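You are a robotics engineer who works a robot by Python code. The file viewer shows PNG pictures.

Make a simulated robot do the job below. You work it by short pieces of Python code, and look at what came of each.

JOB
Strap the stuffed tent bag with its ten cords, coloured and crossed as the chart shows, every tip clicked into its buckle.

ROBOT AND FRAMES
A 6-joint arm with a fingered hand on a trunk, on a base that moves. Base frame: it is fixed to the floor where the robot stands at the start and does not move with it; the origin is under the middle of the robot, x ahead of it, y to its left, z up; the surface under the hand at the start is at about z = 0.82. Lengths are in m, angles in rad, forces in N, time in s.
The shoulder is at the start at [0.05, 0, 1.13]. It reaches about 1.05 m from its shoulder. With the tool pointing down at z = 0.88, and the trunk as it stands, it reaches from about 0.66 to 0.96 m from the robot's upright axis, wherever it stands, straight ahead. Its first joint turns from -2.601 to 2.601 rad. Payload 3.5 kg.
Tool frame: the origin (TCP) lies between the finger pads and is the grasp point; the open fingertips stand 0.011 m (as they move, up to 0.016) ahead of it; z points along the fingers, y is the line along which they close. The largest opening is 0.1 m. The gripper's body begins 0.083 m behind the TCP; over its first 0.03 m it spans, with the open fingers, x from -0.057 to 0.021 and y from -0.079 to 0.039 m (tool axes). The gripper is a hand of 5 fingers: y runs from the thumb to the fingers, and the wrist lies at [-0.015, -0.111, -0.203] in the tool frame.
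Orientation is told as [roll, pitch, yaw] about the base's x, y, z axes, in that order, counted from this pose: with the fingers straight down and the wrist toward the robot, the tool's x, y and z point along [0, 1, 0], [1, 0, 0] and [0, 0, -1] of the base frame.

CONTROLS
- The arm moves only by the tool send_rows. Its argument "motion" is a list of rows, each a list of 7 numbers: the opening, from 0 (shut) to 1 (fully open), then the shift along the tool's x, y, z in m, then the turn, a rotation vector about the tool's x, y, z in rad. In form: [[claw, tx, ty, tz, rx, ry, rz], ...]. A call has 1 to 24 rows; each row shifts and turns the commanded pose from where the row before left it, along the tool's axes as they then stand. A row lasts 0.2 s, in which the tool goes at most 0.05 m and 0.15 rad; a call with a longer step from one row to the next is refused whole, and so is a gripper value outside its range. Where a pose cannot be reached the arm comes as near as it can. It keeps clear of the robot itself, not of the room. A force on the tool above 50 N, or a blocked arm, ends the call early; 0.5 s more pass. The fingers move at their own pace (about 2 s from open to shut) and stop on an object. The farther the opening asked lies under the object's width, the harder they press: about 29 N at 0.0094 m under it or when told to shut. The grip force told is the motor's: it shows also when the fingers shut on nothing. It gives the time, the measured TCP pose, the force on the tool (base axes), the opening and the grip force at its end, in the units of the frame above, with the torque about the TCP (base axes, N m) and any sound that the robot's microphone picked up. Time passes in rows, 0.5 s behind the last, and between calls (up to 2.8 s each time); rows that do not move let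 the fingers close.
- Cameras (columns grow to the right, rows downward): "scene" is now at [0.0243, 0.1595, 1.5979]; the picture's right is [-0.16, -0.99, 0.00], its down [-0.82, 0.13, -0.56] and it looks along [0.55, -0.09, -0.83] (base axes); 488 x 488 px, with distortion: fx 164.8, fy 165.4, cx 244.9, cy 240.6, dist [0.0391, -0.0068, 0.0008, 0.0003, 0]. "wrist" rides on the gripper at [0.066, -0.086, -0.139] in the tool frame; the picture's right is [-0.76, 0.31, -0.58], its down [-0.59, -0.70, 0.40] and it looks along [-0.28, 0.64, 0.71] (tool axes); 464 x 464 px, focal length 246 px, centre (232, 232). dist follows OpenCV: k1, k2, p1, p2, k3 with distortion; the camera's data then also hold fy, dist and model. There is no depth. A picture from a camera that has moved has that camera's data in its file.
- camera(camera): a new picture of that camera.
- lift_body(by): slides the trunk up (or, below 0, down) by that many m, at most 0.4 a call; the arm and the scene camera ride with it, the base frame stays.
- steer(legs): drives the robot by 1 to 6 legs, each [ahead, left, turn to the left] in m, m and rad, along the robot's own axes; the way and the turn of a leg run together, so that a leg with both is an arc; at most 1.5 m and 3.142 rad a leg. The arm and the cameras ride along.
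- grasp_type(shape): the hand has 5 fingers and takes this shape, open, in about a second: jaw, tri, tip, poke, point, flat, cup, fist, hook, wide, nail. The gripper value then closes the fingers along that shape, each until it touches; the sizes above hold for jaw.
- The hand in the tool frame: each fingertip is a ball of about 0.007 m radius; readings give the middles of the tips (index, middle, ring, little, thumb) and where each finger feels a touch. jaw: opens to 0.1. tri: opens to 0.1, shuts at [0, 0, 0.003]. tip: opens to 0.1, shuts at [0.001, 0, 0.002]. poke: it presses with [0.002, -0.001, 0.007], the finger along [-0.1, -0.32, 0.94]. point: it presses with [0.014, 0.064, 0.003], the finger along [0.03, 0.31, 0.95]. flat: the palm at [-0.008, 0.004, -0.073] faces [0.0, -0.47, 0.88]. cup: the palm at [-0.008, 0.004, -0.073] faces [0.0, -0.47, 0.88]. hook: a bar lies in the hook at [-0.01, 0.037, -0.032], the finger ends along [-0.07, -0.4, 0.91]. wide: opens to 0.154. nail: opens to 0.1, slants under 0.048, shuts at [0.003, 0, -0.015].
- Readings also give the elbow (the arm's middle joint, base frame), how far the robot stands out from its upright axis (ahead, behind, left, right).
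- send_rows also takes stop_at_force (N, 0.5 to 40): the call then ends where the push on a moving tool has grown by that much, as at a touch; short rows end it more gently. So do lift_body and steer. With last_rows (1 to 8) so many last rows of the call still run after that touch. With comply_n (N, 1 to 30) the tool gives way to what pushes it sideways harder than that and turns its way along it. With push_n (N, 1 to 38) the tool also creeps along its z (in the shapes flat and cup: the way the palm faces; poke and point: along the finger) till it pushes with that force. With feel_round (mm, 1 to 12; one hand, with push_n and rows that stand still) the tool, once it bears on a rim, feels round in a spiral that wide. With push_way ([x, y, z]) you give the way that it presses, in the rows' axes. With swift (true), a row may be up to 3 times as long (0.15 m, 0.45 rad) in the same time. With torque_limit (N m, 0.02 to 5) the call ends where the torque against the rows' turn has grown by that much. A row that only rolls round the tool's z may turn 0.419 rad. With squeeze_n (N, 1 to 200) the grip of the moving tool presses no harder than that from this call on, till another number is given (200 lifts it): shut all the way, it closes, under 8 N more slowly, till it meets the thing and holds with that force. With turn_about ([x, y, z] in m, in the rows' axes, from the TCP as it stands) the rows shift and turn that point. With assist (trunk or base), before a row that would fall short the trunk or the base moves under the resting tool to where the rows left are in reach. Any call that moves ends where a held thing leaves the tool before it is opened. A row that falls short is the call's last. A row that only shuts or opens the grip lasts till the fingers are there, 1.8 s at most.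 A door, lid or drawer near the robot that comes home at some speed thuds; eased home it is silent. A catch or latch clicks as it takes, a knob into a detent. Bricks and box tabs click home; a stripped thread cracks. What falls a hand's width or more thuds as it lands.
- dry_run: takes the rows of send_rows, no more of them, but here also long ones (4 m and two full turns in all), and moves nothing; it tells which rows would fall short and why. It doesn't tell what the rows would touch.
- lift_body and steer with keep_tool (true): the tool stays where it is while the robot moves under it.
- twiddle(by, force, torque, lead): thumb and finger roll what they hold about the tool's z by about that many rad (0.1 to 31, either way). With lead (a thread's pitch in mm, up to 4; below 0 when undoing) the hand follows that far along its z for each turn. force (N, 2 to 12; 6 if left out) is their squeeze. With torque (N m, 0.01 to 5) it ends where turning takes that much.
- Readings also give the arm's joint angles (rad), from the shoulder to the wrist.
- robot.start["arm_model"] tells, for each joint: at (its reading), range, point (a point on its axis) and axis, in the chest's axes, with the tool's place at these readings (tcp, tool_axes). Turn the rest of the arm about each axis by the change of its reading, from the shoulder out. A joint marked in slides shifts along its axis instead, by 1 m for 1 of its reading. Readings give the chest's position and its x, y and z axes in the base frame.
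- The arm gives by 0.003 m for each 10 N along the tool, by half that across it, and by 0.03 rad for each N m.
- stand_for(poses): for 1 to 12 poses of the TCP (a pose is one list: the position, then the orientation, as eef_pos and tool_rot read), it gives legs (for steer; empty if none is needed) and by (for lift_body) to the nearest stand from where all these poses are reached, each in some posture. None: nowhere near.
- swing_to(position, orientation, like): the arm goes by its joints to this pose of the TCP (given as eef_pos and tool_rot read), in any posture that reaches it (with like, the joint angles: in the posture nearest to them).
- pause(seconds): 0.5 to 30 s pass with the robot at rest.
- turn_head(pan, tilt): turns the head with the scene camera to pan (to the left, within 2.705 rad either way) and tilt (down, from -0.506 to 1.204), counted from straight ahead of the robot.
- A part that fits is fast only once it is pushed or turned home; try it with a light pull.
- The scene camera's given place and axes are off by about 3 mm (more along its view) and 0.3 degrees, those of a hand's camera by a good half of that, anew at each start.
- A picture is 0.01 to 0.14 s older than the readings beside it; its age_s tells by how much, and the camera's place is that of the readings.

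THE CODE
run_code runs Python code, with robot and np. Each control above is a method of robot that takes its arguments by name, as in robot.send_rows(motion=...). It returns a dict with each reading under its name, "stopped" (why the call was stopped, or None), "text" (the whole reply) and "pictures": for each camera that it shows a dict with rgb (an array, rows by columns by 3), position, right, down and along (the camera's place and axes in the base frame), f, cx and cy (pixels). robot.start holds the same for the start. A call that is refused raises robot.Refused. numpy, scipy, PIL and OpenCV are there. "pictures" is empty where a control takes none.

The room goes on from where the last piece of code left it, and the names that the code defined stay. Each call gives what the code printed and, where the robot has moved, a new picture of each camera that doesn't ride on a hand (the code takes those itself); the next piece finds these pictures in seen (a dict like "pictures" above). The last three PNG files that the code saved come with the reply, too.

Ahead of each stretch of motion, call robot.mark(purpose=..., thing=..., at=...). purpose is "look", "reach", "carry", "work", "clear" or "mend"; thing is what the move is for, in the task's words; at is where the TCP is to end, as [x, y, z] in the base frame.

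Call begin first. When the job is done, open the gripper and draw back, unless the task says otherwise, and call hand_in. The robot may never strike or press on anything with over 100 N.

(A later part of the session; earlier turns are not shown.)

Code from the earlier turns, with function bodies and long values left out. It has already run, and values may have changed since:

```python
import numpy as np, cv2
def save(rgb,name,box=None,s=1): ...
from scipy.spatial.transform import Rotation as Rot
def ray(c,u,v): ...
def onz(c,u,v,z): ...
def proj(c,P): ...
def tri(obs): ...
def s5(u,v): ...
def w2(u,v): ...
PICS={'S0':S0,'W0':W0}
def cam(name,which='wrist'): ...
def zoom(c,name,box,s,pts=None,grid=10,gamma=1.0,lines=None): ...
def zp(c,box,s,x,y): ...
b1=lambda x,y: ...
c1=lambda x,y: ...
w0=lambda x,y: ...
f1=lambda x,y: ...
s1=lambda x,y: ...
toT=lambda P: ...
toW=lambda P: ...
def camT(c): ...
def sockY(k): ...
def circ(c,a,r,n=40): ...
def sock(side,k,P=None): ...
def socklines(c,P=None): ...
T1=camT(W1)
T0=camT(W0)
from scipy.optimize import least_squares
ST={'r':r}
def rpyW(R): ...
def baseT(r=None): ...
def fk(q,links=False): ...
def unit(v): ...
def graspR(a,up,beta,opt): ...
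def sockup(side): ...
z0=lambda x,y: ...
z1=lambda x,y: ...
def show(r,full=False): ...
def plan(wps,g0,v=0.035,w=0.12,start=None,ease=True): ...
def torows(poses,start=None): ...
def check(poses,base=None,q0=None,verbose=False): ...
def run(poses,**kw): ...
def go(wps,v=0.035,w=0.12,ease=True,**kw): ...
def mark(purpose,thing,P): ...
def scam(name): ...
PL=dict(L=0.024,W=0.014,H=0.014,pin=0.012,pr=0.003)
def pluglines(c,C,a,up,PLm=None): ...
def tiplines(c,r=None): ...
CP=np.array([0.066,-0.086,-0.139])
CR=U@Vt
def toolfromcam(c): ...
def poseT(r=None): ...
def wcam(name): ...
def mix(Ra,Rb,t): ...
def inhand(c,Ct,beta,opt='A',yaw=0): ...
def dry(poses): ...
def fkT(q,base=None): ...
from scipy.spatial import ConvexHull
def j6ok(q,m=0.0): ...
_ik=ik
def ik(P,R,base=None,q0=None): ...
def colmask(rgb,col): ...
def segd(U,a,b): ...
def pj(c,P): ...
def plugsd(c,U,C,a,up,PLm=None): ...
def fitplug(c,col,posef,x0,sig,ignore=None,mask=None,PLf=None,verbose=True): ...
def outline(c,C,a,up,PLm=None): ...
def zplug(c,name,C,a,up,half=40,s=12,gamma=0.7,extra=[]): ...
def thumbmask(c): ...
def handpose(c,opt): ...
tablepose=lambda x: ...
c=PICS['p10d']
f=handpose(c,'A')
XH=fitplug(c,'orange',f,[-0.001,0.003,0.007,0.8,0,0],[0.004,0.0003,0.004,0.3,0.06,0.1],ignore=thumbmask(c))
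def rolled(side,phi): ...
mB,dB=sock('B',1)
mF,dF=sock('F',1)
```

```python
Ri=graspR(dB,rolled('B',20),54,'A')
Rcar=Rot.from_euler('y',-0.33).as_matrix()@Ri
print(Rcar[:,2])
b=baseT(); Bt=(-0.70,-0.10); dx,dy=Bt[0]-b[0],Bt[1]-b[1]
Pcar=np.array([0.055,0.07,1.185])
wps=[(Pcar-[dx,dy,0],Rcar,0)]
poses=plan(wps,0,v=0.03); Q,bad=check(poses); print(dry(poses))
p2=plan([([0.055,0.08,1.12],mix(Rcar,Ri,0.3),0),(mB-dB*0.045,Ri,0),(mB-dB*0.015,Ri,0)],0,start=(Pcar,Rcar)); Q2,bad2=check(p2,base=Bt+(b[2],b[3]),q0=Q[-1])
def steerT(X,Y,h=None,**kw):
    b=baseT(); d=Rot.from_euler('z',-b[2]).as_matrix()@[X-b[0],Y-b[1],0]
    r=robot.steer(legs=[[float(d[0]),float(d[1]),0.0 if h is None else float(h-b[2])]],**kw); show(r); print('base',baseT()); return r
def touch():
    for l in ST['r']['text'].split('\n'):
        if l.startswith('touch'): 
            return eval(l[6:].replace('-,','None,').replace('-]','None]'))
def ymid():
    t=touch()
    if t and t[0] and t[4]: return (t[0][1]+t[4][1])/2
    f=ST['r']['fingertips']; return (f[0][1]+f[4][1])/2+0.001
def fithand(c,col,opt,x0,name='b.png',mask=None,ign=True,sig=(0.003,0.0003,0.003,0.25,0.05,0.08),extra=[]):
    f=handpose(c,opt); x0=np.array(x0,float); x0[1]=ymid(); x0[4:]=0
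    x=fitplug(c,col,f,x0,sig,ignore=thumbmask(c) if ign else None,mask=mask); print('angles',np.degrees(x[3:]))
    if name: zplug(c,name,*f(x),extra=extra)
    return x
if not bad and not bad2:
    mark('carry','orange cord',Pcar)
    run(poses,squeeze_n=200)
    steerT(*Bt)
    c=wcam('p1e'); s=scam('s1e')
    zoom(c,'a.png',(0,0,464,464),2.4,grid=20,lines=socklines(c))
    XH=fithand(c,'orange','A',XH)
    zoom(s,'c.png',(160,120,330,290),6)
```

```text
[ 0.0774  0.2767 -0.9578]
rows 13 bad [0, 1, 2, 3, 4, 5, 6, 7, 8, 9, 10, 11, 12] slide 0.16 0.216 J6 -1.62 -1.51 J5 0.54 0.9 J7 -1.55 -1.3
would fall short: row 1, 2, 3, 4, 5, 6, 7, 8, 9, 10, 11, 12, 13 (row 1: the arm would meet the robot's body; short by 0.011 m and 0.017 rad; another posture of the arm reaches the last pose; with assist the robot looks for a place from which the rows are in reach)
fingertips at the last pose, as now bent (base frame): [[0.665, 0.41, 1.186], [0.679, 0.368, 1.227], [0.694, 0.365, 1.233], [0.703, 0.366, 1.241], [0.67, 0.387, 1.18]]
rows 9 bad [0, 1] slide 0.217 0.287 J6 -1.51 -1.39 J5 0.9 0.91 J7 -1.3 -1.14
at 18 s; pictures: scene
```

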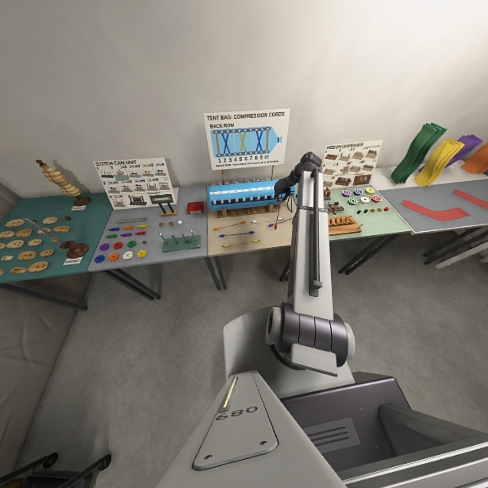

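```python
Rcar=Rot.from_euler('y',-0.46).as_matrix()@Ri
P0,Rc=poseT()
Pcar=np.array([0.05,0.07,1.195]); Pe=Pcar-[dx,dy,0]
wps=[(P0+(Pe-P0)*0.22,mix(Rc,Rcar,0.6),0),(Pe,Rcar,0)]
poses=plan(wps,0,v=0.03); Q,bad=check(poses); t=dry(poses); print(t)
p2=plan([([0.055,0.08,1.12],mix(Rcar,Ri,0.4),0),(mB-dB*0.045,Ri,0),(mB-dB*0.015,Ri,0)],0,start=(Pcar,Rcar)); Q2,bad2=check(p2,base=Bt+(b[2],b[3]),q0=Q[-1])
if t.startswith('every') and not bad2:
    mark('carry','orange cord',Pcar)
    run(poses,squeeze_n=200)
    steerT(*Bt)
    c=wcam('p1e'); s=scam('s1e')
    zoom(c,'a.png',(0,0,464,464),2.4,grid=20,lines=socklines(c))
    XH=fithand(c,'orange','A',XH)
    zoom(s,'c.png',(160,120,330,290),6)
```

```text
rows 13 bad [] slide 0.157 0.192 J6 -1.62 -1.44 J5 0.58 0.91 J7 -1.62 -1.39
every row is in reach
fingertips at the last pose, as now bent (base frame): [[0.661, 0.408, 1.196], [0.669, 0.364, 1.237], [0.683, 0.361, 1.244], [0.691, 0.362, 1.254], [0.666, 0.386, 1.19]]
rows 9 bad [] slide 0.198 0.287 J6 -1.47 -1.39 J5 0.9 0.91 J7 -1.38 -1.14
  >> touch: [[0.001, 0.0096, 0.003], -, -, -, [-0.0013, -0.0037, 0.0027]]
  >> joints allow a turn about the tool's z of: [3.316, -1.047]
t 20.9 P [-0.1483  0.1372  1.1956] z [ 0.199   0.274  -0.9409] y [0.1468 0.9409 0.3051] F(T) [ 0.3515 -0.5352  0.5   ] w 0.0167 gf 12.9 q [0.01, 1.787, 0.0, 0.197, 0.909, -1.443, -1.395]
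  >> touch: [[0.001, 0.0103, 0.0024], -, -, -, [-0.0011, -0.0037, 0.0028]]
t 22.7 P [0.0484 0.069  1.1959] z [ 0.2025  0.2725 -0.9406] y [0.1459 0.9414 0.3041] F(T) [-0.8493 -0.6698  0.3   ] w 0.0167 gf 13.9 q [0.012, 1.787, 0.0, 0.197, 0.911, -1.445, -1.395]
base (np.float64(-0.7015262789444868), np.float64(-0.09976437214908926), 0.01100000000000001, 1.2094)
p1e camTCP [0.0495 0.0695 1.1965] minus reading [0.0012 0.0004 0.0006] [ 0.0013  0.0025 -0.0011]
fit [-0.0017  0.0034  0.0086  0.8938  0.0797 -0.1244] +- [0.0003 0.0003 0.0005 0.0184 0.0258 0.0413] cost 19.7
angles [51.2086  4.5692 -7.1248]
at 23 s; pictures: scene, a.png, b.png, c.png
```

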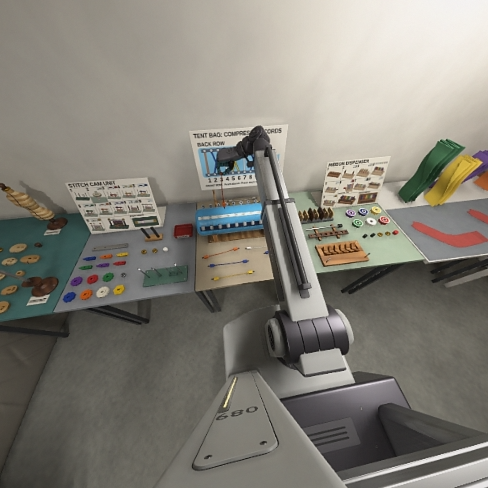

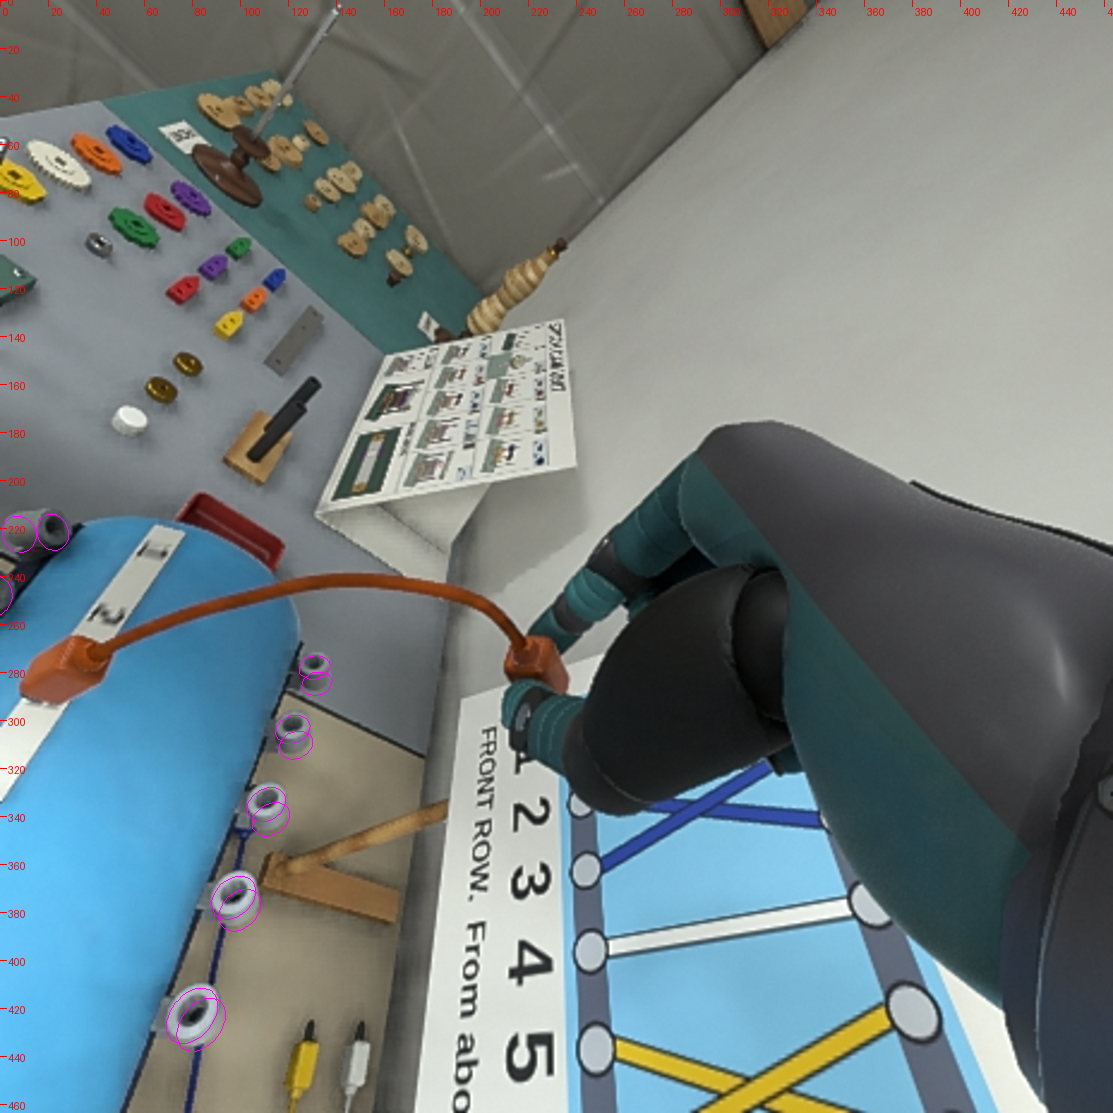

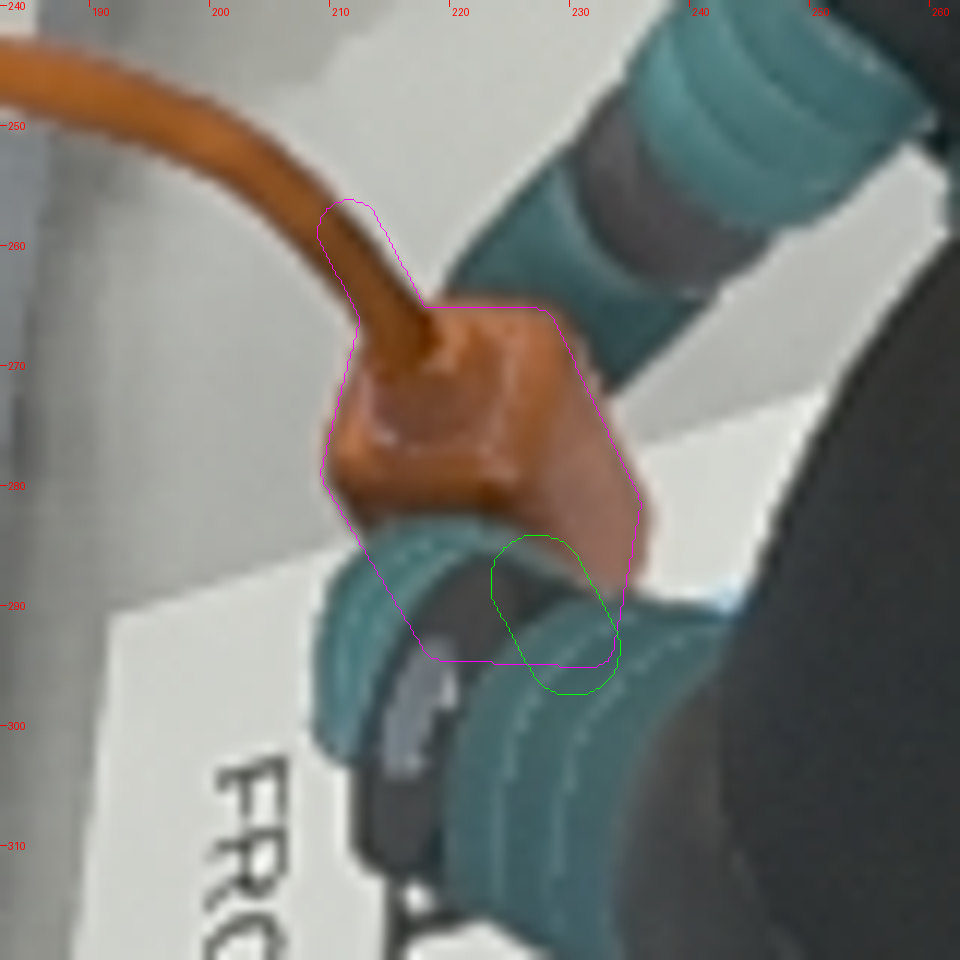

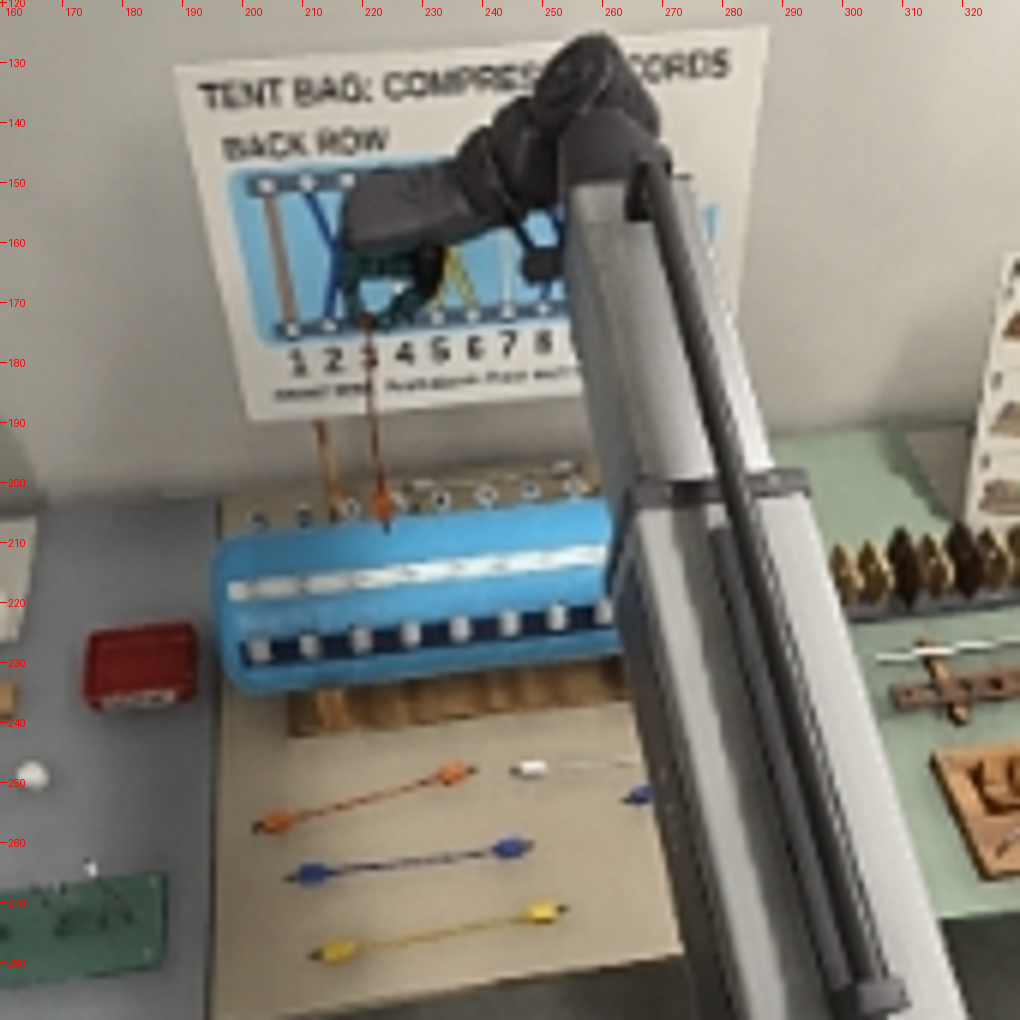

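```python
c=PICS['p1e'];s=PICS['s1e']
q24=lambda c,x,y:zp(c,(0,0),2.4,x,y)
print('free',tri([q24(c,65,669),zp(s,(160,120),6,383,505)]))
print('yellow L',tri([q24(c,302,1064),(T1,)+b1(618,470)[1:]]),onz(*q24(c,302,1064),0.8264))
print('white L',tri([q24(c,356,1064),(T1,)+b1(645,424)[1:]]),onz(*q24(c,356,1064),0.8264))
print('blue L',onz(*q24(c,243,825),0.8264),onz(*q24(c,190,1100),0.822))
print('table back',onz(*q24(c,425,757),0.82),onz(*q24(c,380,1100),0.82))
print('post base',onz(*q24(c,288,868),0.83),tri([q24(c,288,868),(T1,)+b1(410,303)[1:]]))
print('chart BL',tri([q24(c,461,698),(T1,)+f1(267,163)[1:]]))
zoom(c,'a.png',(40,260,200,464),5,lines=socklines(c))
```

```text
free (array([-0.0432,  0.0782,  1.0838]), [0.0006679138817619771, 0.0006679138817619092])
yellow L (array([0.21  , 0.0292, 0.838 ]), [0.0013542649877638503, 0.0013542649877638685]) [0.2171 0.0323 0.8264]
white L (array([0.2571, 0.035 , 0.829 ]), [0.00029195304783845375, 0.0002919530478384831]) [0.2589 0.0357 0.8264]
blue L [0.1239 0.1606 0.8264] [0.153  0.0114 0.822 ]
table back [0.2805 0.2814 0.82  ] [0.2885 0.0192 0.82  ]
post base [0.1661 0.1406 0.83  ] (array([0.1194, 0.1098, 0.9316]), [0.00760736344075884, 0.0076073634407587435])
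chart BL (array([0.162 , 0.201 , 1.0163]), [0.0008900515476787135, 0.0008900515476785188])
at 23 s; pictures: a.png
```

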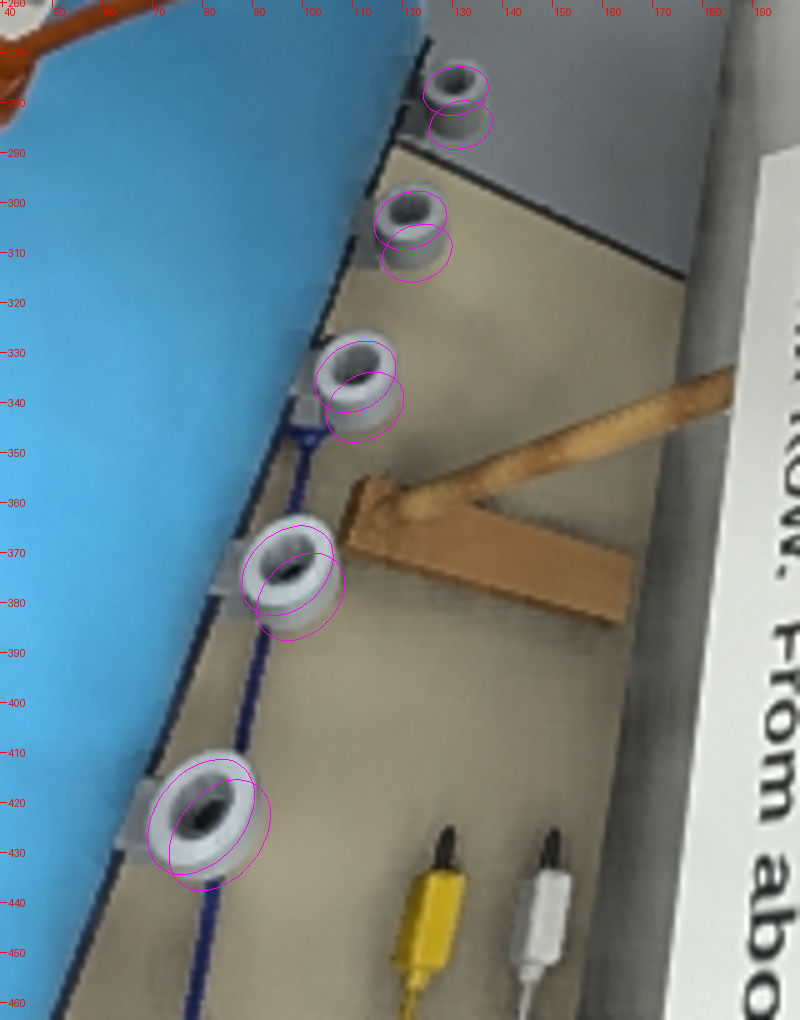

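```python
XH=np.array([-0.0022,0.003,0.008,np.radians(53.5),0,0])
def handlocal(x,opt):
    sg=-1 if opt=='A' else 1; b=x[3]; a=np.array([sg*np.sin(b),0,np.cos(b)]); up=np.array([sg*np.cos(b),0,-np.sin(b)])
    Q=Rot.from_rotvec(up*x[4]+a*x[5]).as_matrix(); return np.array(x[:3]),Q@a,Q@up
NOSE=PL['L']/2+PL['pin']
def inspose(side,k,x,opt,phi,gap,dm=0):
    """tool pose with the pin's end `gap` in front of the mouth"""
    m,d=sock(side,k); C,a,up=handlocal(x,opt); u=rolled(side,phi)
    R=np.stack([d,u,np.cross(d,u)],1)@np.stack([a,up,np.cross(a,up)],1).T
    return m+dm-d*(gap+NOSE)-R@C,R
Pi,Ri=inspose('B',1,XH,'A',20,0.010); print(Pi)
wps=[([0.075,0.068,1.135],mix(Rcar,Ri,0.15),0),([0.068,0.115,1.07],mix(Rcar,Ri,0.55),0),(Pi-dB*0.015,Ri,0),(Pi,Ri,0)]
poses=plan(wps,0,v=0.018); Q,bad=check(poses); t=dry(poses); print(t)
if t.startswith('every'):
    mark('carry','orange cord',Pi)
    run(poses)
    c=wcam('p1f'); s=scam('s1f')
    zoom(c,'a.png',(0,0,464,464),2.4,grid=20,lines=socklines(c))
    x=fithand(c,'orange','A',XH,extra=socklines(c))
    zoom(s,'c.png',(180,170,270,260),11)
```

```text
[0.0565 0.2024 1.0006]
rows 16 bad [] slide 0.199 0.272 J6 -1.44 -1.41 J5 0.9 0.92 J7 -1.41 -1.14
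every row is in reach
fingertips at the last pose, as now bent (base frame): [[0.837, 0.532, 1.001], [0.863, 0.494, 1.04], [0.879, 0.491, 1.042], [0.89, 0.492, 1.046], [0.84, 0.51, 0.996]]
  >> touch: [[0.0021, 0.0087, 0.0025], -, -, -, [0.0, -0.0038, 0.003]]
  >> joints allow a turn about the tool's z of: [2.793, -0.175]
t 27.5 P [0.0588 0.2018 1.0002] z [-0.2291  0.2744 -0.9339] y [0.2681 0.9401 0.2104] F(T) [ 0.9177 -0.0887 -0.3   ] w 0.0163 gf 12.6 q [-0.164, 1.508, 0.0, 0.276, 0.906, -1.412, -1.148]
p1f camTCP [0.0595 0.2018 1.    ] minus reading [ 0.0007  0.     -0.0002] [ 0.0012  0.0014 -0.    ]
fit [-0.0008  0.0025  0.0084  0.8846  0.0696 -0.1053] +- [0.0004 0.0003 0.0006 0.0266 0.0327 0.0447] cost 16.8
angles [50.6814  3.9857 -6.0305]
at 28 s; pictures: scene, a.png, b.png, c.png
```

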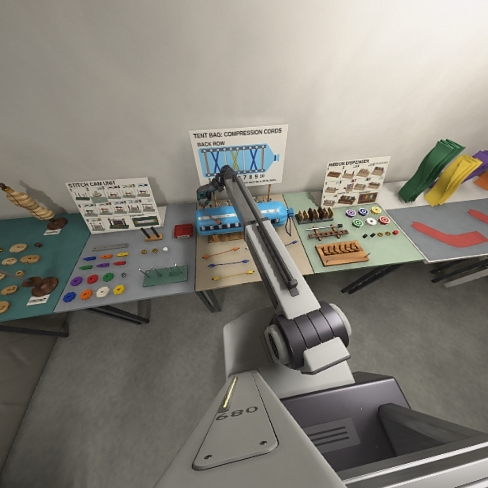

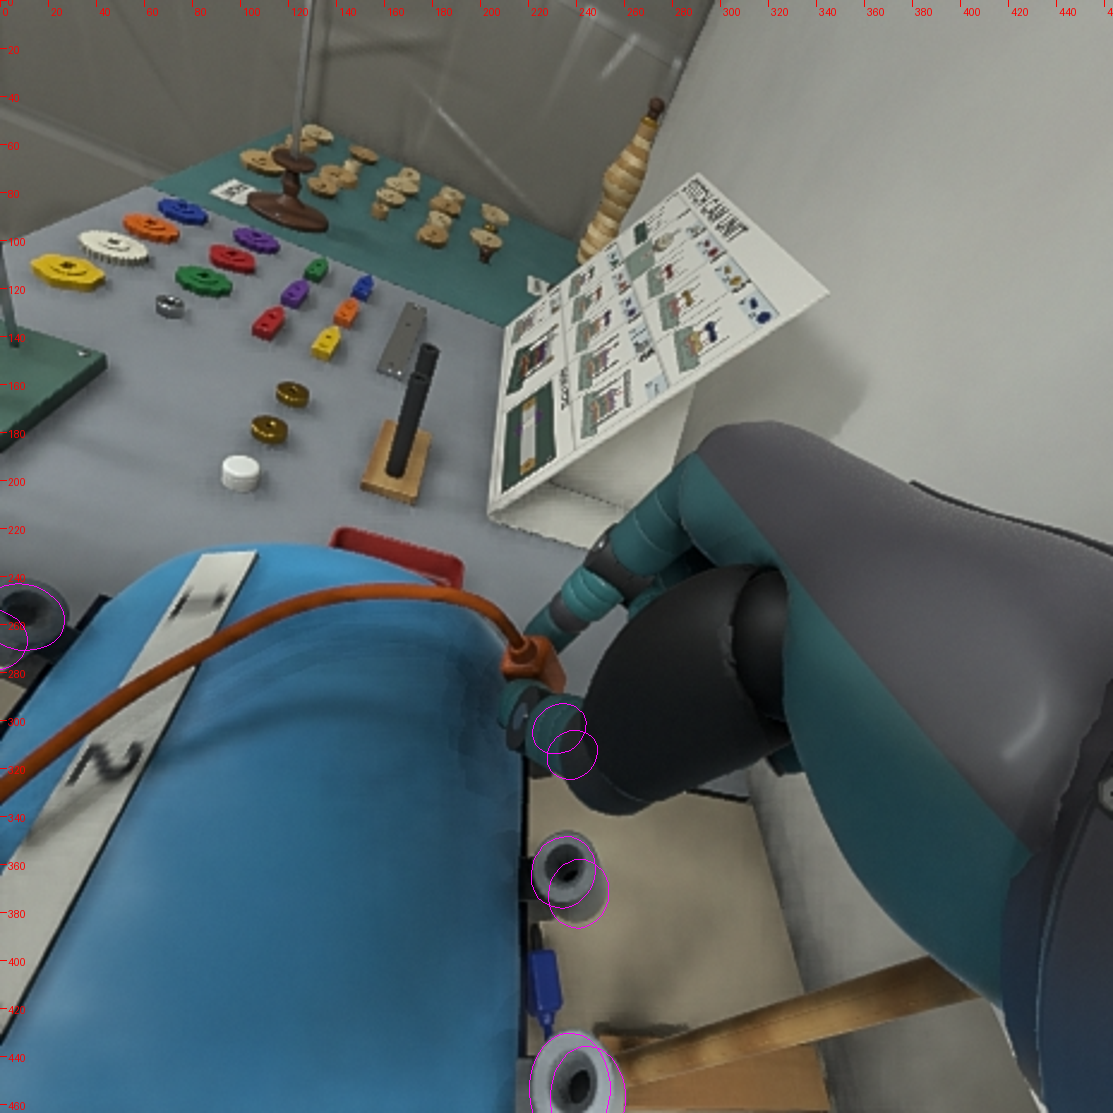

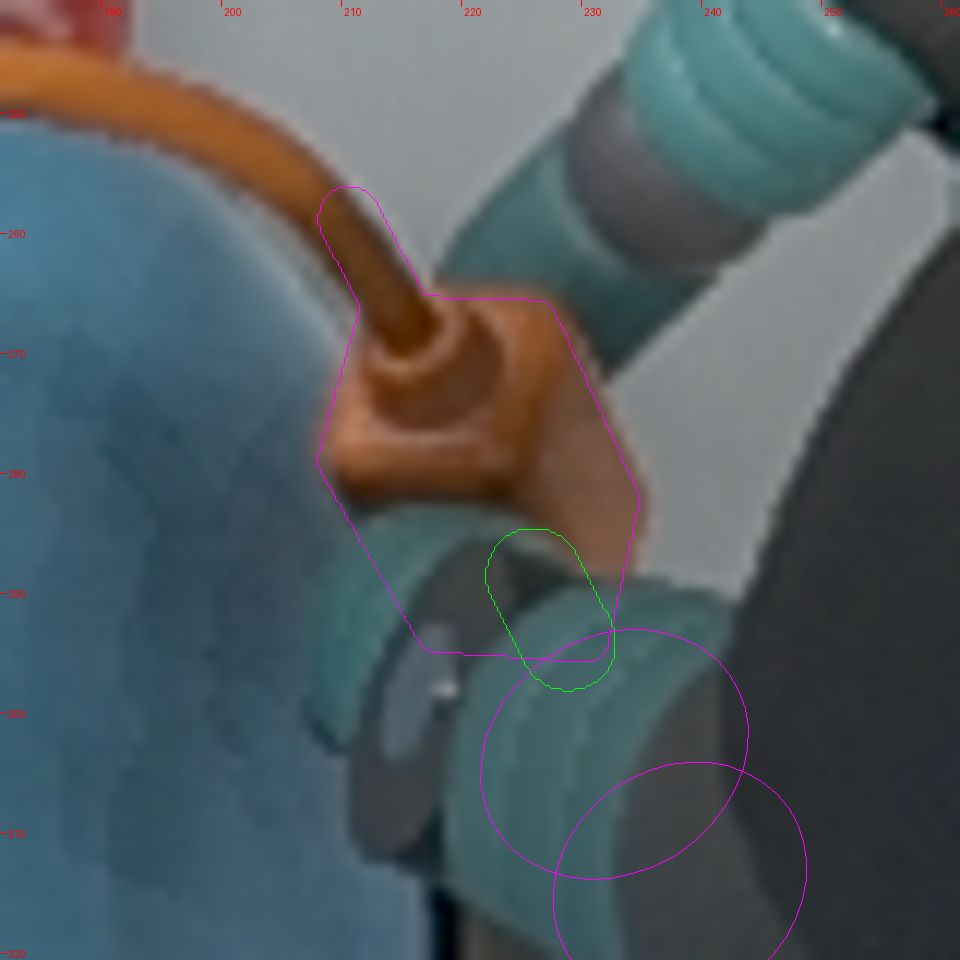

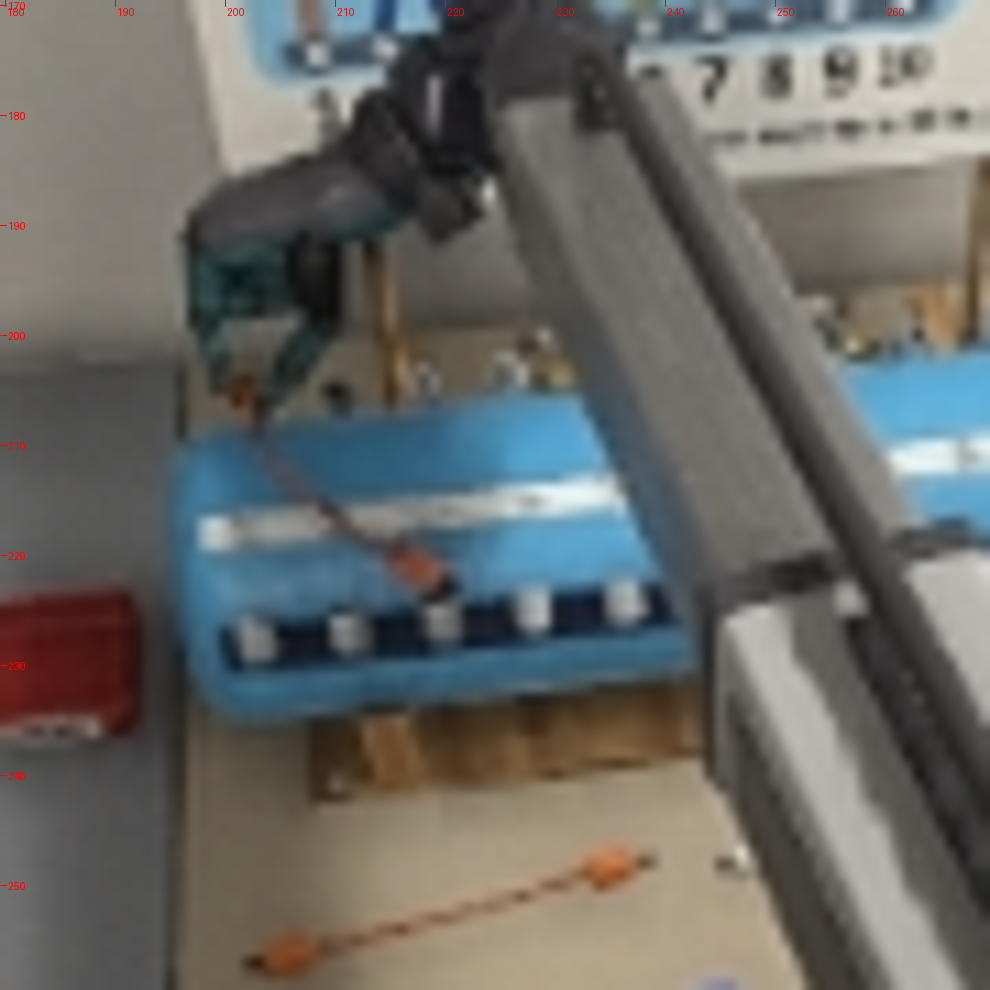

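```python
from scipy.ndimage import map_coordinates, gaussian_filter
def samp(img,U): return np.stack([map_coordinates(img[...,k],[U[...,1],U[...,0]],order=3,mode='nearest',prefilter=False) for k in range(img.shape[2])],-1)
def feat(c):
    if 'feat' not in c:
        f=np.sqrt(c['rgb'].astype(float)+4); l=f.mean(-1,keepdims=True)
        c['feat']=np.concatenate([l*0.8,(f-l)*2.0],-1)
    return c['feat']
def edgesearch(c,U,N,rng=2.5,sign=0,sp=1.5):
    t=np.arange(-rng-0.5,rng+0.51,0.25); S=samp(feat(c),U[:,None]+N[:,None]*t[None,:,None])
    D=S[:,4:]-S[:,:-4]; tt=t[2:-2]
    G=np.linalg.norm(D,axis=-1) if sign==0 else np.maximum(sign*D[...,0],0)
    i=np.argmax(G*np.exp(-tt**2/(2*(sp*rng)**2)),1); off=[];st=[]
    for g,k in zip(G,i):
        w=np.maximum(g-0.6*g[k],0)*(abs(tt-tt[k])<=1.01); off.append((w@tt)/max(w.sum(),1e-9)); st.append(g[k] if 0<k<len(tt)-1 else 0)
    return np.array(off),np.array(st)
def boxedges(c,C,a,up,m=None):
    """silhouette samples of the body: local coords (of the inner box), image normals"""
    m=m or PL; a=unit(a);up=unit(up-a*np.dot(up,a));s=np.cross(up,a);rr=m['rr']
    Lc=np.array([[i,j,k] for i in(-1,1) for j in(-1,1) for k in(-1,1)],float); hs=np.array([m['L']/2-rr,m['W']/2-rr,m['H']/2-rr])
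    uv,z=pj(c,C+(Lc*hs)@np.stack([a,s,up])); h=ConvexHull(uv); v=h.vertices; out=[];Ns=[]
    for i in range(len(v)):
        p0,p1=uv[v[i]],uv[v[(i+1)%len(v)]]; n=max(2,int(np.linalg.norm(p1-p0))); d=unit(p1-p0); nn=np.array([d[1],-d[0]])
        if nn@(p0-uv.mean(0))<0: nn=-nn
        for t in (np.arange(n)+.5)/n: out.append(Lc[v[i]]*(1-t)+Lc[v[(i+1)%len(v)]]*t); Ns.append(nn)
    return np.array(out),np.array(Ns)
def boxpts(c,Lc,N,C,a,up,m=None):
    m=m or PL; a=unit(a);up=unit(up-a*np.dot(up,a));s=np.cross(up,a);rr=m['rr']; hs=np.array([m['L']/2-rr,m['W']/2-rr,m['H']/2-rr])
    uv,z=pj(c,C+(Lc*hs)@np.stack([a,s,up])); return uv+N*(rr*c['f']/z)[:,None]
def edgefit(cs,posefs,x0,sig,ignores=None,xinit=None,PLf=None,pts=None,rngs=(3,2,1.5,1.5),verbose=True):
    if isinstance(cs,dict): cs=[cs];posefs=[posefs];ignores=[ignores]
    ignores=ignores or [None]*len(cs)
    x0=np.array(x0,float);sig=np.array(sig,float);x=x0.copy() if xinit is None else np.array(xinit,float)
    for rng in rngs:
        data=[]
        for c,pf,ig in zip(cs,posefs,ignores):
            m=PLf(x) if PLf else None; ps=pf(x); Lc,N=boxedges(c,*ps,m); U=boxpts(c,Lc,N,*ps,m)
            b,n,cd,pn=plugsd(c,U,*ps,m); keep=(np.minimum(n,cd)>1.5)&(pn>1.0)&(U.min(1)>3)&(U.max(1)<460)
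            if ig is not None: keep&=~ig[np.clip(np.round(U[:,1]).astype(int),0,463),np.clip(np.round(U[:,0]).astype(int),0,463)]
            off,st=edgesearch(c,U,N,rng); keep&=st>0.5
            data.append((c,pf,Lc[keep],N[keep],(U+N*off[:,None])[keep]))
        def f(y):
            xx=x0+y*sig; m=PLf(xx) if PLf else None
            e=[((boxpts(c,Lc,N,*pf(xx),m)-E)*N).sum(1)/0.45 for c,pf,Lc,N,E in data]
            e=np.concatenate(e); e=np.sign(e)*np.sqrt(np.log1p(e**2))
            return np.r_[e,y,pts(xx) if pts else []]
        s=least_squares(f,(x-x0)/sig); x=x0+s.x*sig
    cov=np.linalg.inv(s.jac.T@s.jac); ST['E']=[d[4] for d in data]
    if verbose: print('efit',x,'+-',np.sqrt(np.diag(cov))*sig,'cost',round(s.cost,1),'n',sum(len(d[2]) for d in data))
    return x
for nm,x0 in(('p10a2',[-0.289,-0.292,-1.545]),('p10b',[-0.286,-0.2935,-1.545])):
    c=PICS[nm]; x=edgefit(c,tablepose,x0+[0.0235,0.0128,0.0128],[0.005,0.005,0.02,0.002,0.002,0.002],PLf=lambda x:dict(PL,L=x[3],W=x[4],H=x[5]))
for nm,ym in(('p10c',0.0037),('p10d',0.0029),('p1e',0.0033),('p1f',0.0025)):
    c=PICS[nm]; f=handpose(c,'A'); x0=XH.copy(); x0[1]=ym
    if nm=='p10c': x0[3]=0.78
    x=edgefit(c,f,x0,[0.003,0.0003,0.003,0.25,0.05,0.08],thumbmask(c)); C,a,up=handlocal(x,'A'); print(np.degrees(x[3:]),'nose',C+a*NOSE)
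im=zoom(c,'a.png',(195,250,245,300),20,pts=ST['E'][0],lines=outline(c,*f(x)),gamma=0.7)
```

```text
efit [-0.2894 -0.2917 -1.5544  0.0223  0.0127  0.0126] +- [0.0001 0.0002 0.0118 0.0004 0.0002 0.0002] cost 2.2 n 58
efit [-0.2862 -0.2929 -1.5476  0.023   0.0127  0.0126] +- [0.0001 0.0002 0.0138 0.0004 0.0002 0.0002] cost 3.3 n 60
efit [-0.0017  0.0037  0.0077  0.7573 -0.0042 -0.0245] +- [0.0003 0.0003 0.0005 0.0129 0.0258 0.0284] cost 3.5 n 39
[43.389  -0.24   -1.4044] nose [-0.0181  0.0036  0.0249]
efit [-0.0019  0.0029  0.0074  0.901   0.0299 -0.0537] +- [0.0002 0.0003 0.0005 0.0136 0.0199 0.0309] cost 1.7 n 44
[51.6254  1.7114 -3.0791] nose [-0.0205  0.0036  0.0221]
efit [-0.0019  0.0033  0.0081  0.9202  0.0054 -0.0617] +- [0.0003 0.0003 0.0005 0.0154 0.0223 0.0337] cost 2.8 n 37
[52.7227  0.3088 -3.5354] nose [-0.0208  0.0035  0.0225]
efit [-0.0007  0.0025  0.0077  0.8989  0.0127 -0.0304] +- [0.0003 0.0003 0.0005 0.0225 0.0282 0.0334] cost 2.0 n 35
[51.5018  0.7293 -1.7393] nose [-0.0193  0.0029  0.0225]
at 28 s; pictures: a.png
```

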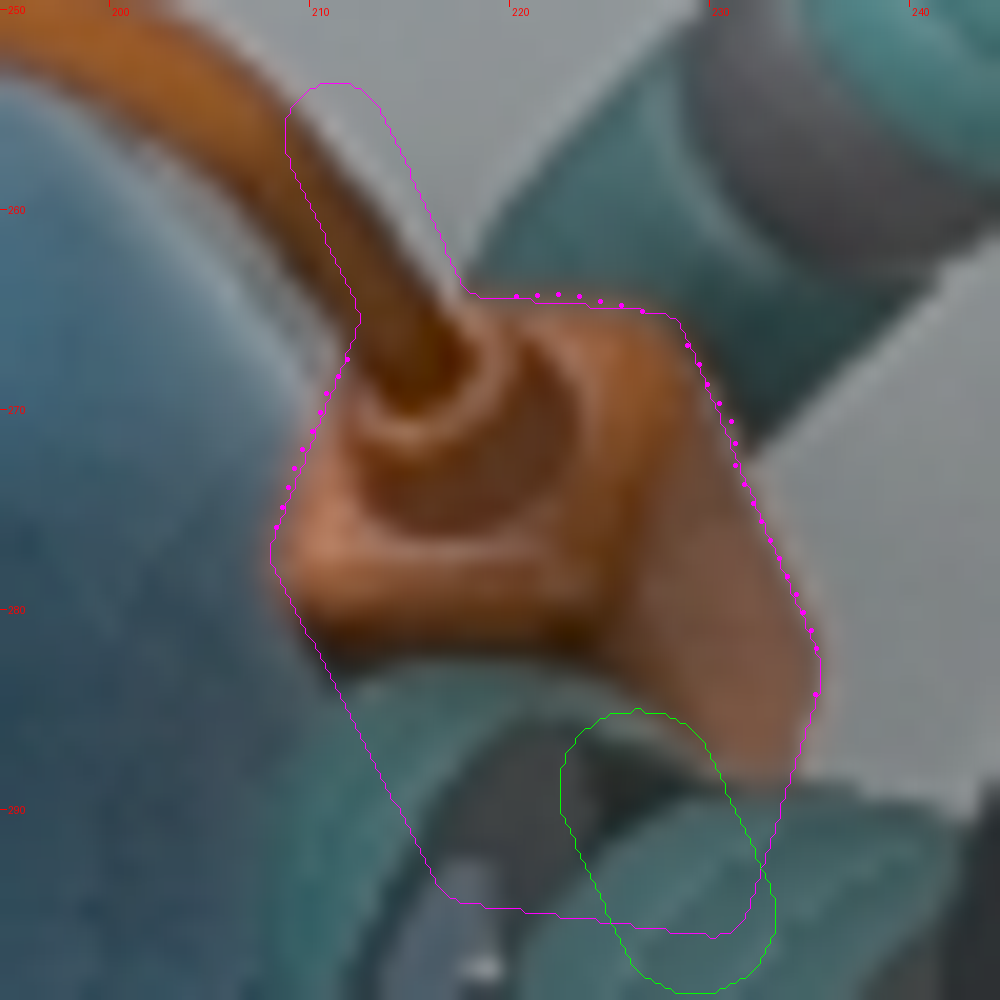

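```python
def ring(m,d,r,t):
    u=np.array([0,1.,0]);v=np.cross(d,u); return m+r*(np.outer(np.cos(t),u)+np.outer(np.sin(t),v))
RI=0.0052
def ringfit(c,side,k,r0=RI,sign=1,freer=False):
    m,d=sock(side,k); t=np.linspace(0,2*np.pi,36,endpoint=False)
    uc,z=pj(c,m)
    if z[0]<0.03 or uc.min()<9 or uc.max()>455: return None
    if unit(m-c['position'])@d<0.55: return None
    U0,_=pj(c,ring(m,d,r0,t)); T=np.roll(U0,-1,0)-np.roll(U0,1,0); N=np.stack([T[:,1],-T[:,0]],1); N/=np.linalg.norm(N,axis=1)[:,None]
    if (N[0]@(U0[0]-uc[0]))<0: N=-N
    x=np.zeros(3); sc=r0*c['f']/z[0]
    for rng in(min(3.5,sc*0.8),min(2,sc*0.6),min(1.5,sc*0.5),min(1.5,sc*0.5)):
        U=U0+x[:2]+N*x[2]; off,st=edgesearch(c,U,N,rng,sign=sign); ok=st>0.25
        if ok.sum()<20: return None
        e=((U+N*off[:,None]-U0)*N).sum(1)[ok]; A=np.c_[N,np.ones(len(N))][ok]
        s=least_squares(lambda y:A@y-e,x,loss='cauchy',f_scale=0.3); x=s.x
    return uc[0]+x[:2],x[:2],x[2]*z[0]/c['f'],np.std(s.fun),z[0]
PICS['T0']=T0;PICS['T1']=T1
for nm in('T0','T1','p1e','p1f'):
    c=PICS[nm]
    for side in 'FB':
        for k in range(1,11):
            o=ringfit(c,side,k)
            if o: print(nm,side,k,o[1].round(2),round(o[2],4),round(o[3],2),round(o[4],2))
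c=PICS['p1f']; zoom(c,'b.png',(210,335,270,464),9,lines=socklines(c),gamma=0.7)
```

```text
T0 B 7 [-0.24 -0.09] -0.0001 0.15 0.37
T0 B 8 [ 0.66 -0.1 ] -0.001 0.48 0.39
T0 B 9 [ 0.57 -0.31] -0.0013 0.31 0.41
T0 B 10 [ 0.34 -0.12] -0.0006 0.16 0.43
T1 B 1 [-0.8  -0.75] -0.0001 0.16 0.41
T1 B 2 [-0.49 -0.67] -0.0005 0.34 0.42
T1 B 3 [-0.34 -0.42] -0.0003 0.16 0.43
T1 B 4 [-0.31 -0.51] -0.0005 0.18 0.45
T1 B 5 [ 0.36 -0.19] -0.0012 0.28 0.46
T1 B 6 [ 0.4  -0.01] -0.001 0.1 0.47
T1 B 7 [0.33 0.02] -0.0011 0.09 0.49
T1 B 8 [0.37 0.1 ] -0.0009 0.06 0.5
T1 B 9 [0.41 0.08] -0.0012 0.07 0.51
T1 B 10 [ 0.49 -0.02] -0.0011 0.1 0.52
p1e F 1 [ 0.54 -2.53] 0.0001 0.22 0.31
p1e B 1 [-0.21 -0.85] -0.0018 0.1 0.39
p1e B 2 [-0.31 -2.13] -0.0 0.15 0.36
p1e B 3 [-0.1 -2.2] 0.0002 0.11 0.32
p1e B 4 [-0.22 -2.1 ] 0.0002 0.27 0.29
p1e B 5 [-0.09 -2.05] 0.0003 0.2 0.25
p1f F 1 [ 0.33 -3.62] -0.0001 0.48 0.16
p1f B 2 [ 0.05 -3.29] -0.0 0.5 0.17
p1f B 3 [ 1.43 -2.04] 0.0005 0.2 0.13
at 28 s; pictures: b.png
```

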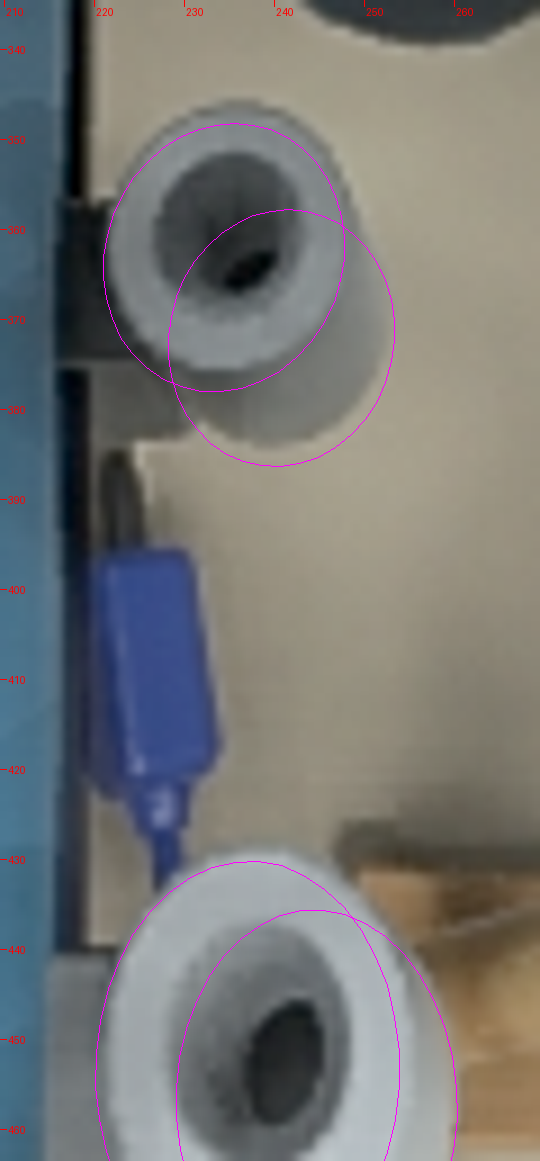

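```python
PL.update(L=0.023,W=0.0127,H=0.0127)
NOSE=PL['L']/2+PL['pin']
# world model: per row x,z,tilt ; y0, yaw, pitch
WM=dict(xF=-0.0783,zF=0.9665,xB=0.0783,zB=0.9665,y0=0.,yaw=0.,sp=0.046,tilt=np.radians(38),R=0.0097,L=0.018)
def sock(side,k,W=None):
    W=W if (W and 'xF' in W) else WM; s=1 if side=='B' else -1; Q=Rot.from_euler('z',W['yaw']).as_matrix()
    return Q@np.array([W['x'+side],(5.5-k)*W['sp']+W['y0'],W['z'+side]]),Q@np.array([s*np.sin(W['tilt']),0,-np.cos(W['tilt'])])
def sockup(side):
    m,d=sock(side,1); s=1 if side=='B' else -1; Q=Rot.from_euler('z',WM['yaw']).as_matrix(); return Q@np.array([s*np.cos(WM['tilt']),0,np.sin(WM['tilt'])])
CAL=np.zeros(6)
def corr(c,cal,e=None):
    raw=c.get('raw',c); Rc=np.stack([raw['right'],raw['down'],raw['along']],1); U,_,Vt=np.linalg.svd(Rc); Rc=U@Vt
    Rt=Rc@CR.T; p_=raw['position']+Rt@cal[:3]; Rn=Rt@Rot.from_rotvec(cal[3:]).as_matrix()@CR
    if e is not None: p_=p_+e[:3]; Rn=Rot.from_rotvec(e[3:]).as_matrix()@Rn
    d=dict(c); d.update(position=p_,right=Rn[:,0],down=Rn[:,1],along=Rn[:,2],raw={k:raw[k] for k in('position','right','down','along')})
    Rt2=Rn@CR.T@Rot.from_rotvec(cal[3:]).as_matrix().T; d['tool']=(p_-Rt2@(CP+cal[:3]),Rt2)
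    return d
def sockobs(c,side,k,rng=2.5,ring_=True,sil=True):
    """edge observations: (side,k,kind(0 inner,1 mouth rim,2 foot rim),angle,normal,edge px)"""
    m,d=sock(side,k); uc,z=pj(c,m); out=[]
    if z[0]<0.05 or uc.min()<8 or uc.max()>456: return out
    t=np.linspace(0,2*np.pi,32,endpoint=False); view=unit(m-c['position'])@d
    def nrm(U0):
        T=np.roll(U0,-1,0)-np.roll(U0,1,0); N=np.stack([T[:,1],-T[:,0]],1); N/=np.linalg.norm(N,axis=1)[:,None]
        return N if N[0]@(U0[0]-U0.mean(0))>0 else -N
    U1,_=pj(c,ring(m,d,WM['R'],t)); U2,_=pj(c,ring(m+d*WM['L'],d,WM['R'],t)); ax=U2.mean(0)-U1.mean(0)
    if sil:
        for kind,U,sg in((1,U1,-1),(2,U2,1)):
            N=nrm(U); keep=(sg*(N@ax)>0)&(np.sin(t)*(np.cross(d,[0,1,0])@sockup(side))>-0.75)&(U.min(1)>3)&(U.max(1)<460)
            off,st=edgesearch(c,U,N,rng)
            for i in np.where(keep&(st>0.5))[0]: out.append((side,k,kind,t[i],N[i],U[i]+N[i]*off[i]))
    if ring_ and view>0.55 and z[0]<0.37:
        U,_=pj(c,ring(m,d,RI,t)); N=nrm(U); off,st=edgesearch(c,U,N,min(rng,RI*c['f']/z[0]*0.5),sign=1)
        for i in np.where((st>0.3)&(U.min(1)>3)&(U.max(1)<460))[0]: out.append((side,k,0,t[i],N[i],U[i]+N[i]*off[i]))
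    return out
def packobs(o):
    return dict(s=np.array([1 if q[0]=='B' else -1 for q in o]),k=np.array([q[1] for q in o]),kind=np.array([q[2] for q in o]),t=np.array([q[3] for q in o]),N=np.array([q[4] for q in o]),E=np.array([q[5] for q in o]))
def obsres(c,o,W,ri):
    s=o['s']; n=len(s); m=np.stack([np.where(s>0,W['xB'],W['xF']),(5.5-o['k'])*W['sp']+W['y0'],np.where(s>0,W['zB'],W['zF'])],1)
    d=np.stack([s*np.sin(W['tilt']),np.zeros(n),-np.cos(W['tilt'])*np.ones(n)],1); u=np.array([0,1.,0]); v=np.cross(d,u)
    r=np.where(o['kind']==0,ri,W['R'])[:,None]; P=m+d*((o['kind']==2)*W['L'])[:,None]+r*(np.cos(o['t'])[:,None]*u+np.sin(o['t'])[:,None]*v)
    P=P@Rot.from_euler('z',W['yaw']).as_matrix().T
    return ((pj(c,P)[0]-o['E'])*o['N']).sum(1)
VIS={'T0':['F9','F10','B7','B8','B9','B10'],'T1':['F%d'%i for i in range(3,11)]+['B%d'%i for i in range(1,11)],'p10a2':['F9','F10'],'p10d':['F1','F2','F3','F4','F10'],'p1e':['F1','B1','B2','B3','B4','B5'],'p1f':['F1','B2','B3']}
ERR={}
WK=['xF','zF','xB','zB','y0','yaw','sp','tilt','R','L']
def BA(rngs=(4,2.5,1.5)):
    global CAL,RI
    names=list(VIS)
    for rng in rngs:
        O={}
        for nm in names:
            c=corr(PICS[nm],CAL,ERR.get(nm)); o=[]
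            for v in VIS[nm]: o+=sockobs(c,v[0],int(v[1:]),rng*(1.4 if nm=='p10a2' and rng>3 else 1))
            O[nm]=packobs(o)
        x0=np.r_[CAL,[WM[k] for k in WK],RI,np.concatenate([ERR.get(nm,np.zeros(6)) for nm in names])]
        def f(x):
            W=dict(zip(WK,x[6:16])); rs=[x[:3]/0.002,x[3:6]/0.003]
            for i,nm in enumerate(names):
                e=x[17+6*i:23+6*i]; r_=obsres(corr(PICS[nm],x[:6],e),O[nm],W,x[16])/0.4
                rs+=[0.5*np.sign(r_)*np.sqrt(np.log1p(r_**2)),e[:3]/0.0005,e[3:]/0.001]
            return np.concatenate(rs)
        s=least_squares(f,x0,x_scale=0.001); x=s.x
        CAL=x[:6].copy(); WM.update(zip(WK,x[6:16])); RI=x[16]
        for i,nm in enumerate(names): ERR[nm]=x[17+6*i:23+6*i].copy()
    sd=np.sqrt(np.diag(np.linalg.inv(s.jac.T@s.jac)))
    print('CAL',CAL,'+-',sd[:6]); print({k:round(float(v),4) for k,v in WM.items()},round(RI,4),'+-',sd[6:16])
    for nm in names:
        r_=obsres(corr(PICS[nm],CAL,ERR[nm]),O[nm],WM,RI); print(nm,len(r_),np.median(abs(r_)).round(2),ERR[nm])
BA()
def socklines(c,P=None):
    L=[]; t=np.linspace(0,2*np.pi,40)
    for side in 'FB':
        for k in range(1,11):
            m,d=sock(side,k)
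            for C in(ring(m,d,WM['R'],t),ring(m+d*WM['L'],d,WM['R'],t),ring(m,d,RI,t)):
                if np.all((C-c['position'])@c['along']>0.02): L.append(proj(c,C))
    return L
for nm,box,fn in(('p1f',(200,330,290,464),'a.png'),('p10a2',(330,0,420,110),'b.png'),('p10d',(240,100,330,380),'c.png')):
    c=corr(PICS[nm],CAL,ERR[nm]); zoom(c,fn,box,7 if nm!='p10d' else 4,lines=socklines(c),gamma=0.7)
```

```text
CAL [ 0.001  -0.0014 -0.0021 -0.0027 -0.0031  0.0013] +- [0.0005 0.0006 0.0009 0.0012 0.0012 0.0016]
{'xF': -0.0784, 'zF': 0.9712, 'xB': 0.0766, 'zB': 0.9713, 'y0': -0.0008, 'yaw': 0.0002, 'sp': 0.0461, 'tilt': 0.6035, 'R': 0.0092, 'L': 0.0196} 0.0054 +- [0.0005 0.001  0.0006 0.001  0.0005 0.0016 0.0001 0.0081 0.0001 0.0002]
T0 179 0.14 [-0.     -0.0003  0.0003  0.0001 -0.0006 -0.0002]
T1 416 0.12 [ 0.     -0.0001  0.0001  0.0001  0.0001 -0.0002]
p10a2 43 0.26 [ 0.0001  0.0005 -0.0001 -0.0001  0.0001  0.0006]
p10d 111 0.14 [ 0.0001  0.      0.0002  0.0001 -0.0002  0.0001]
p1e 271 0.15 [ 0.0006 -0.0004 -0.0002 -0.0007 -0.0008 -0.0006]
p1f 123 0.18 [-0.0008  0.0003 -0.0003  0.0002  0.0007  0.0001]
at 28 s; pictures: a.png, b.png, c.png
```

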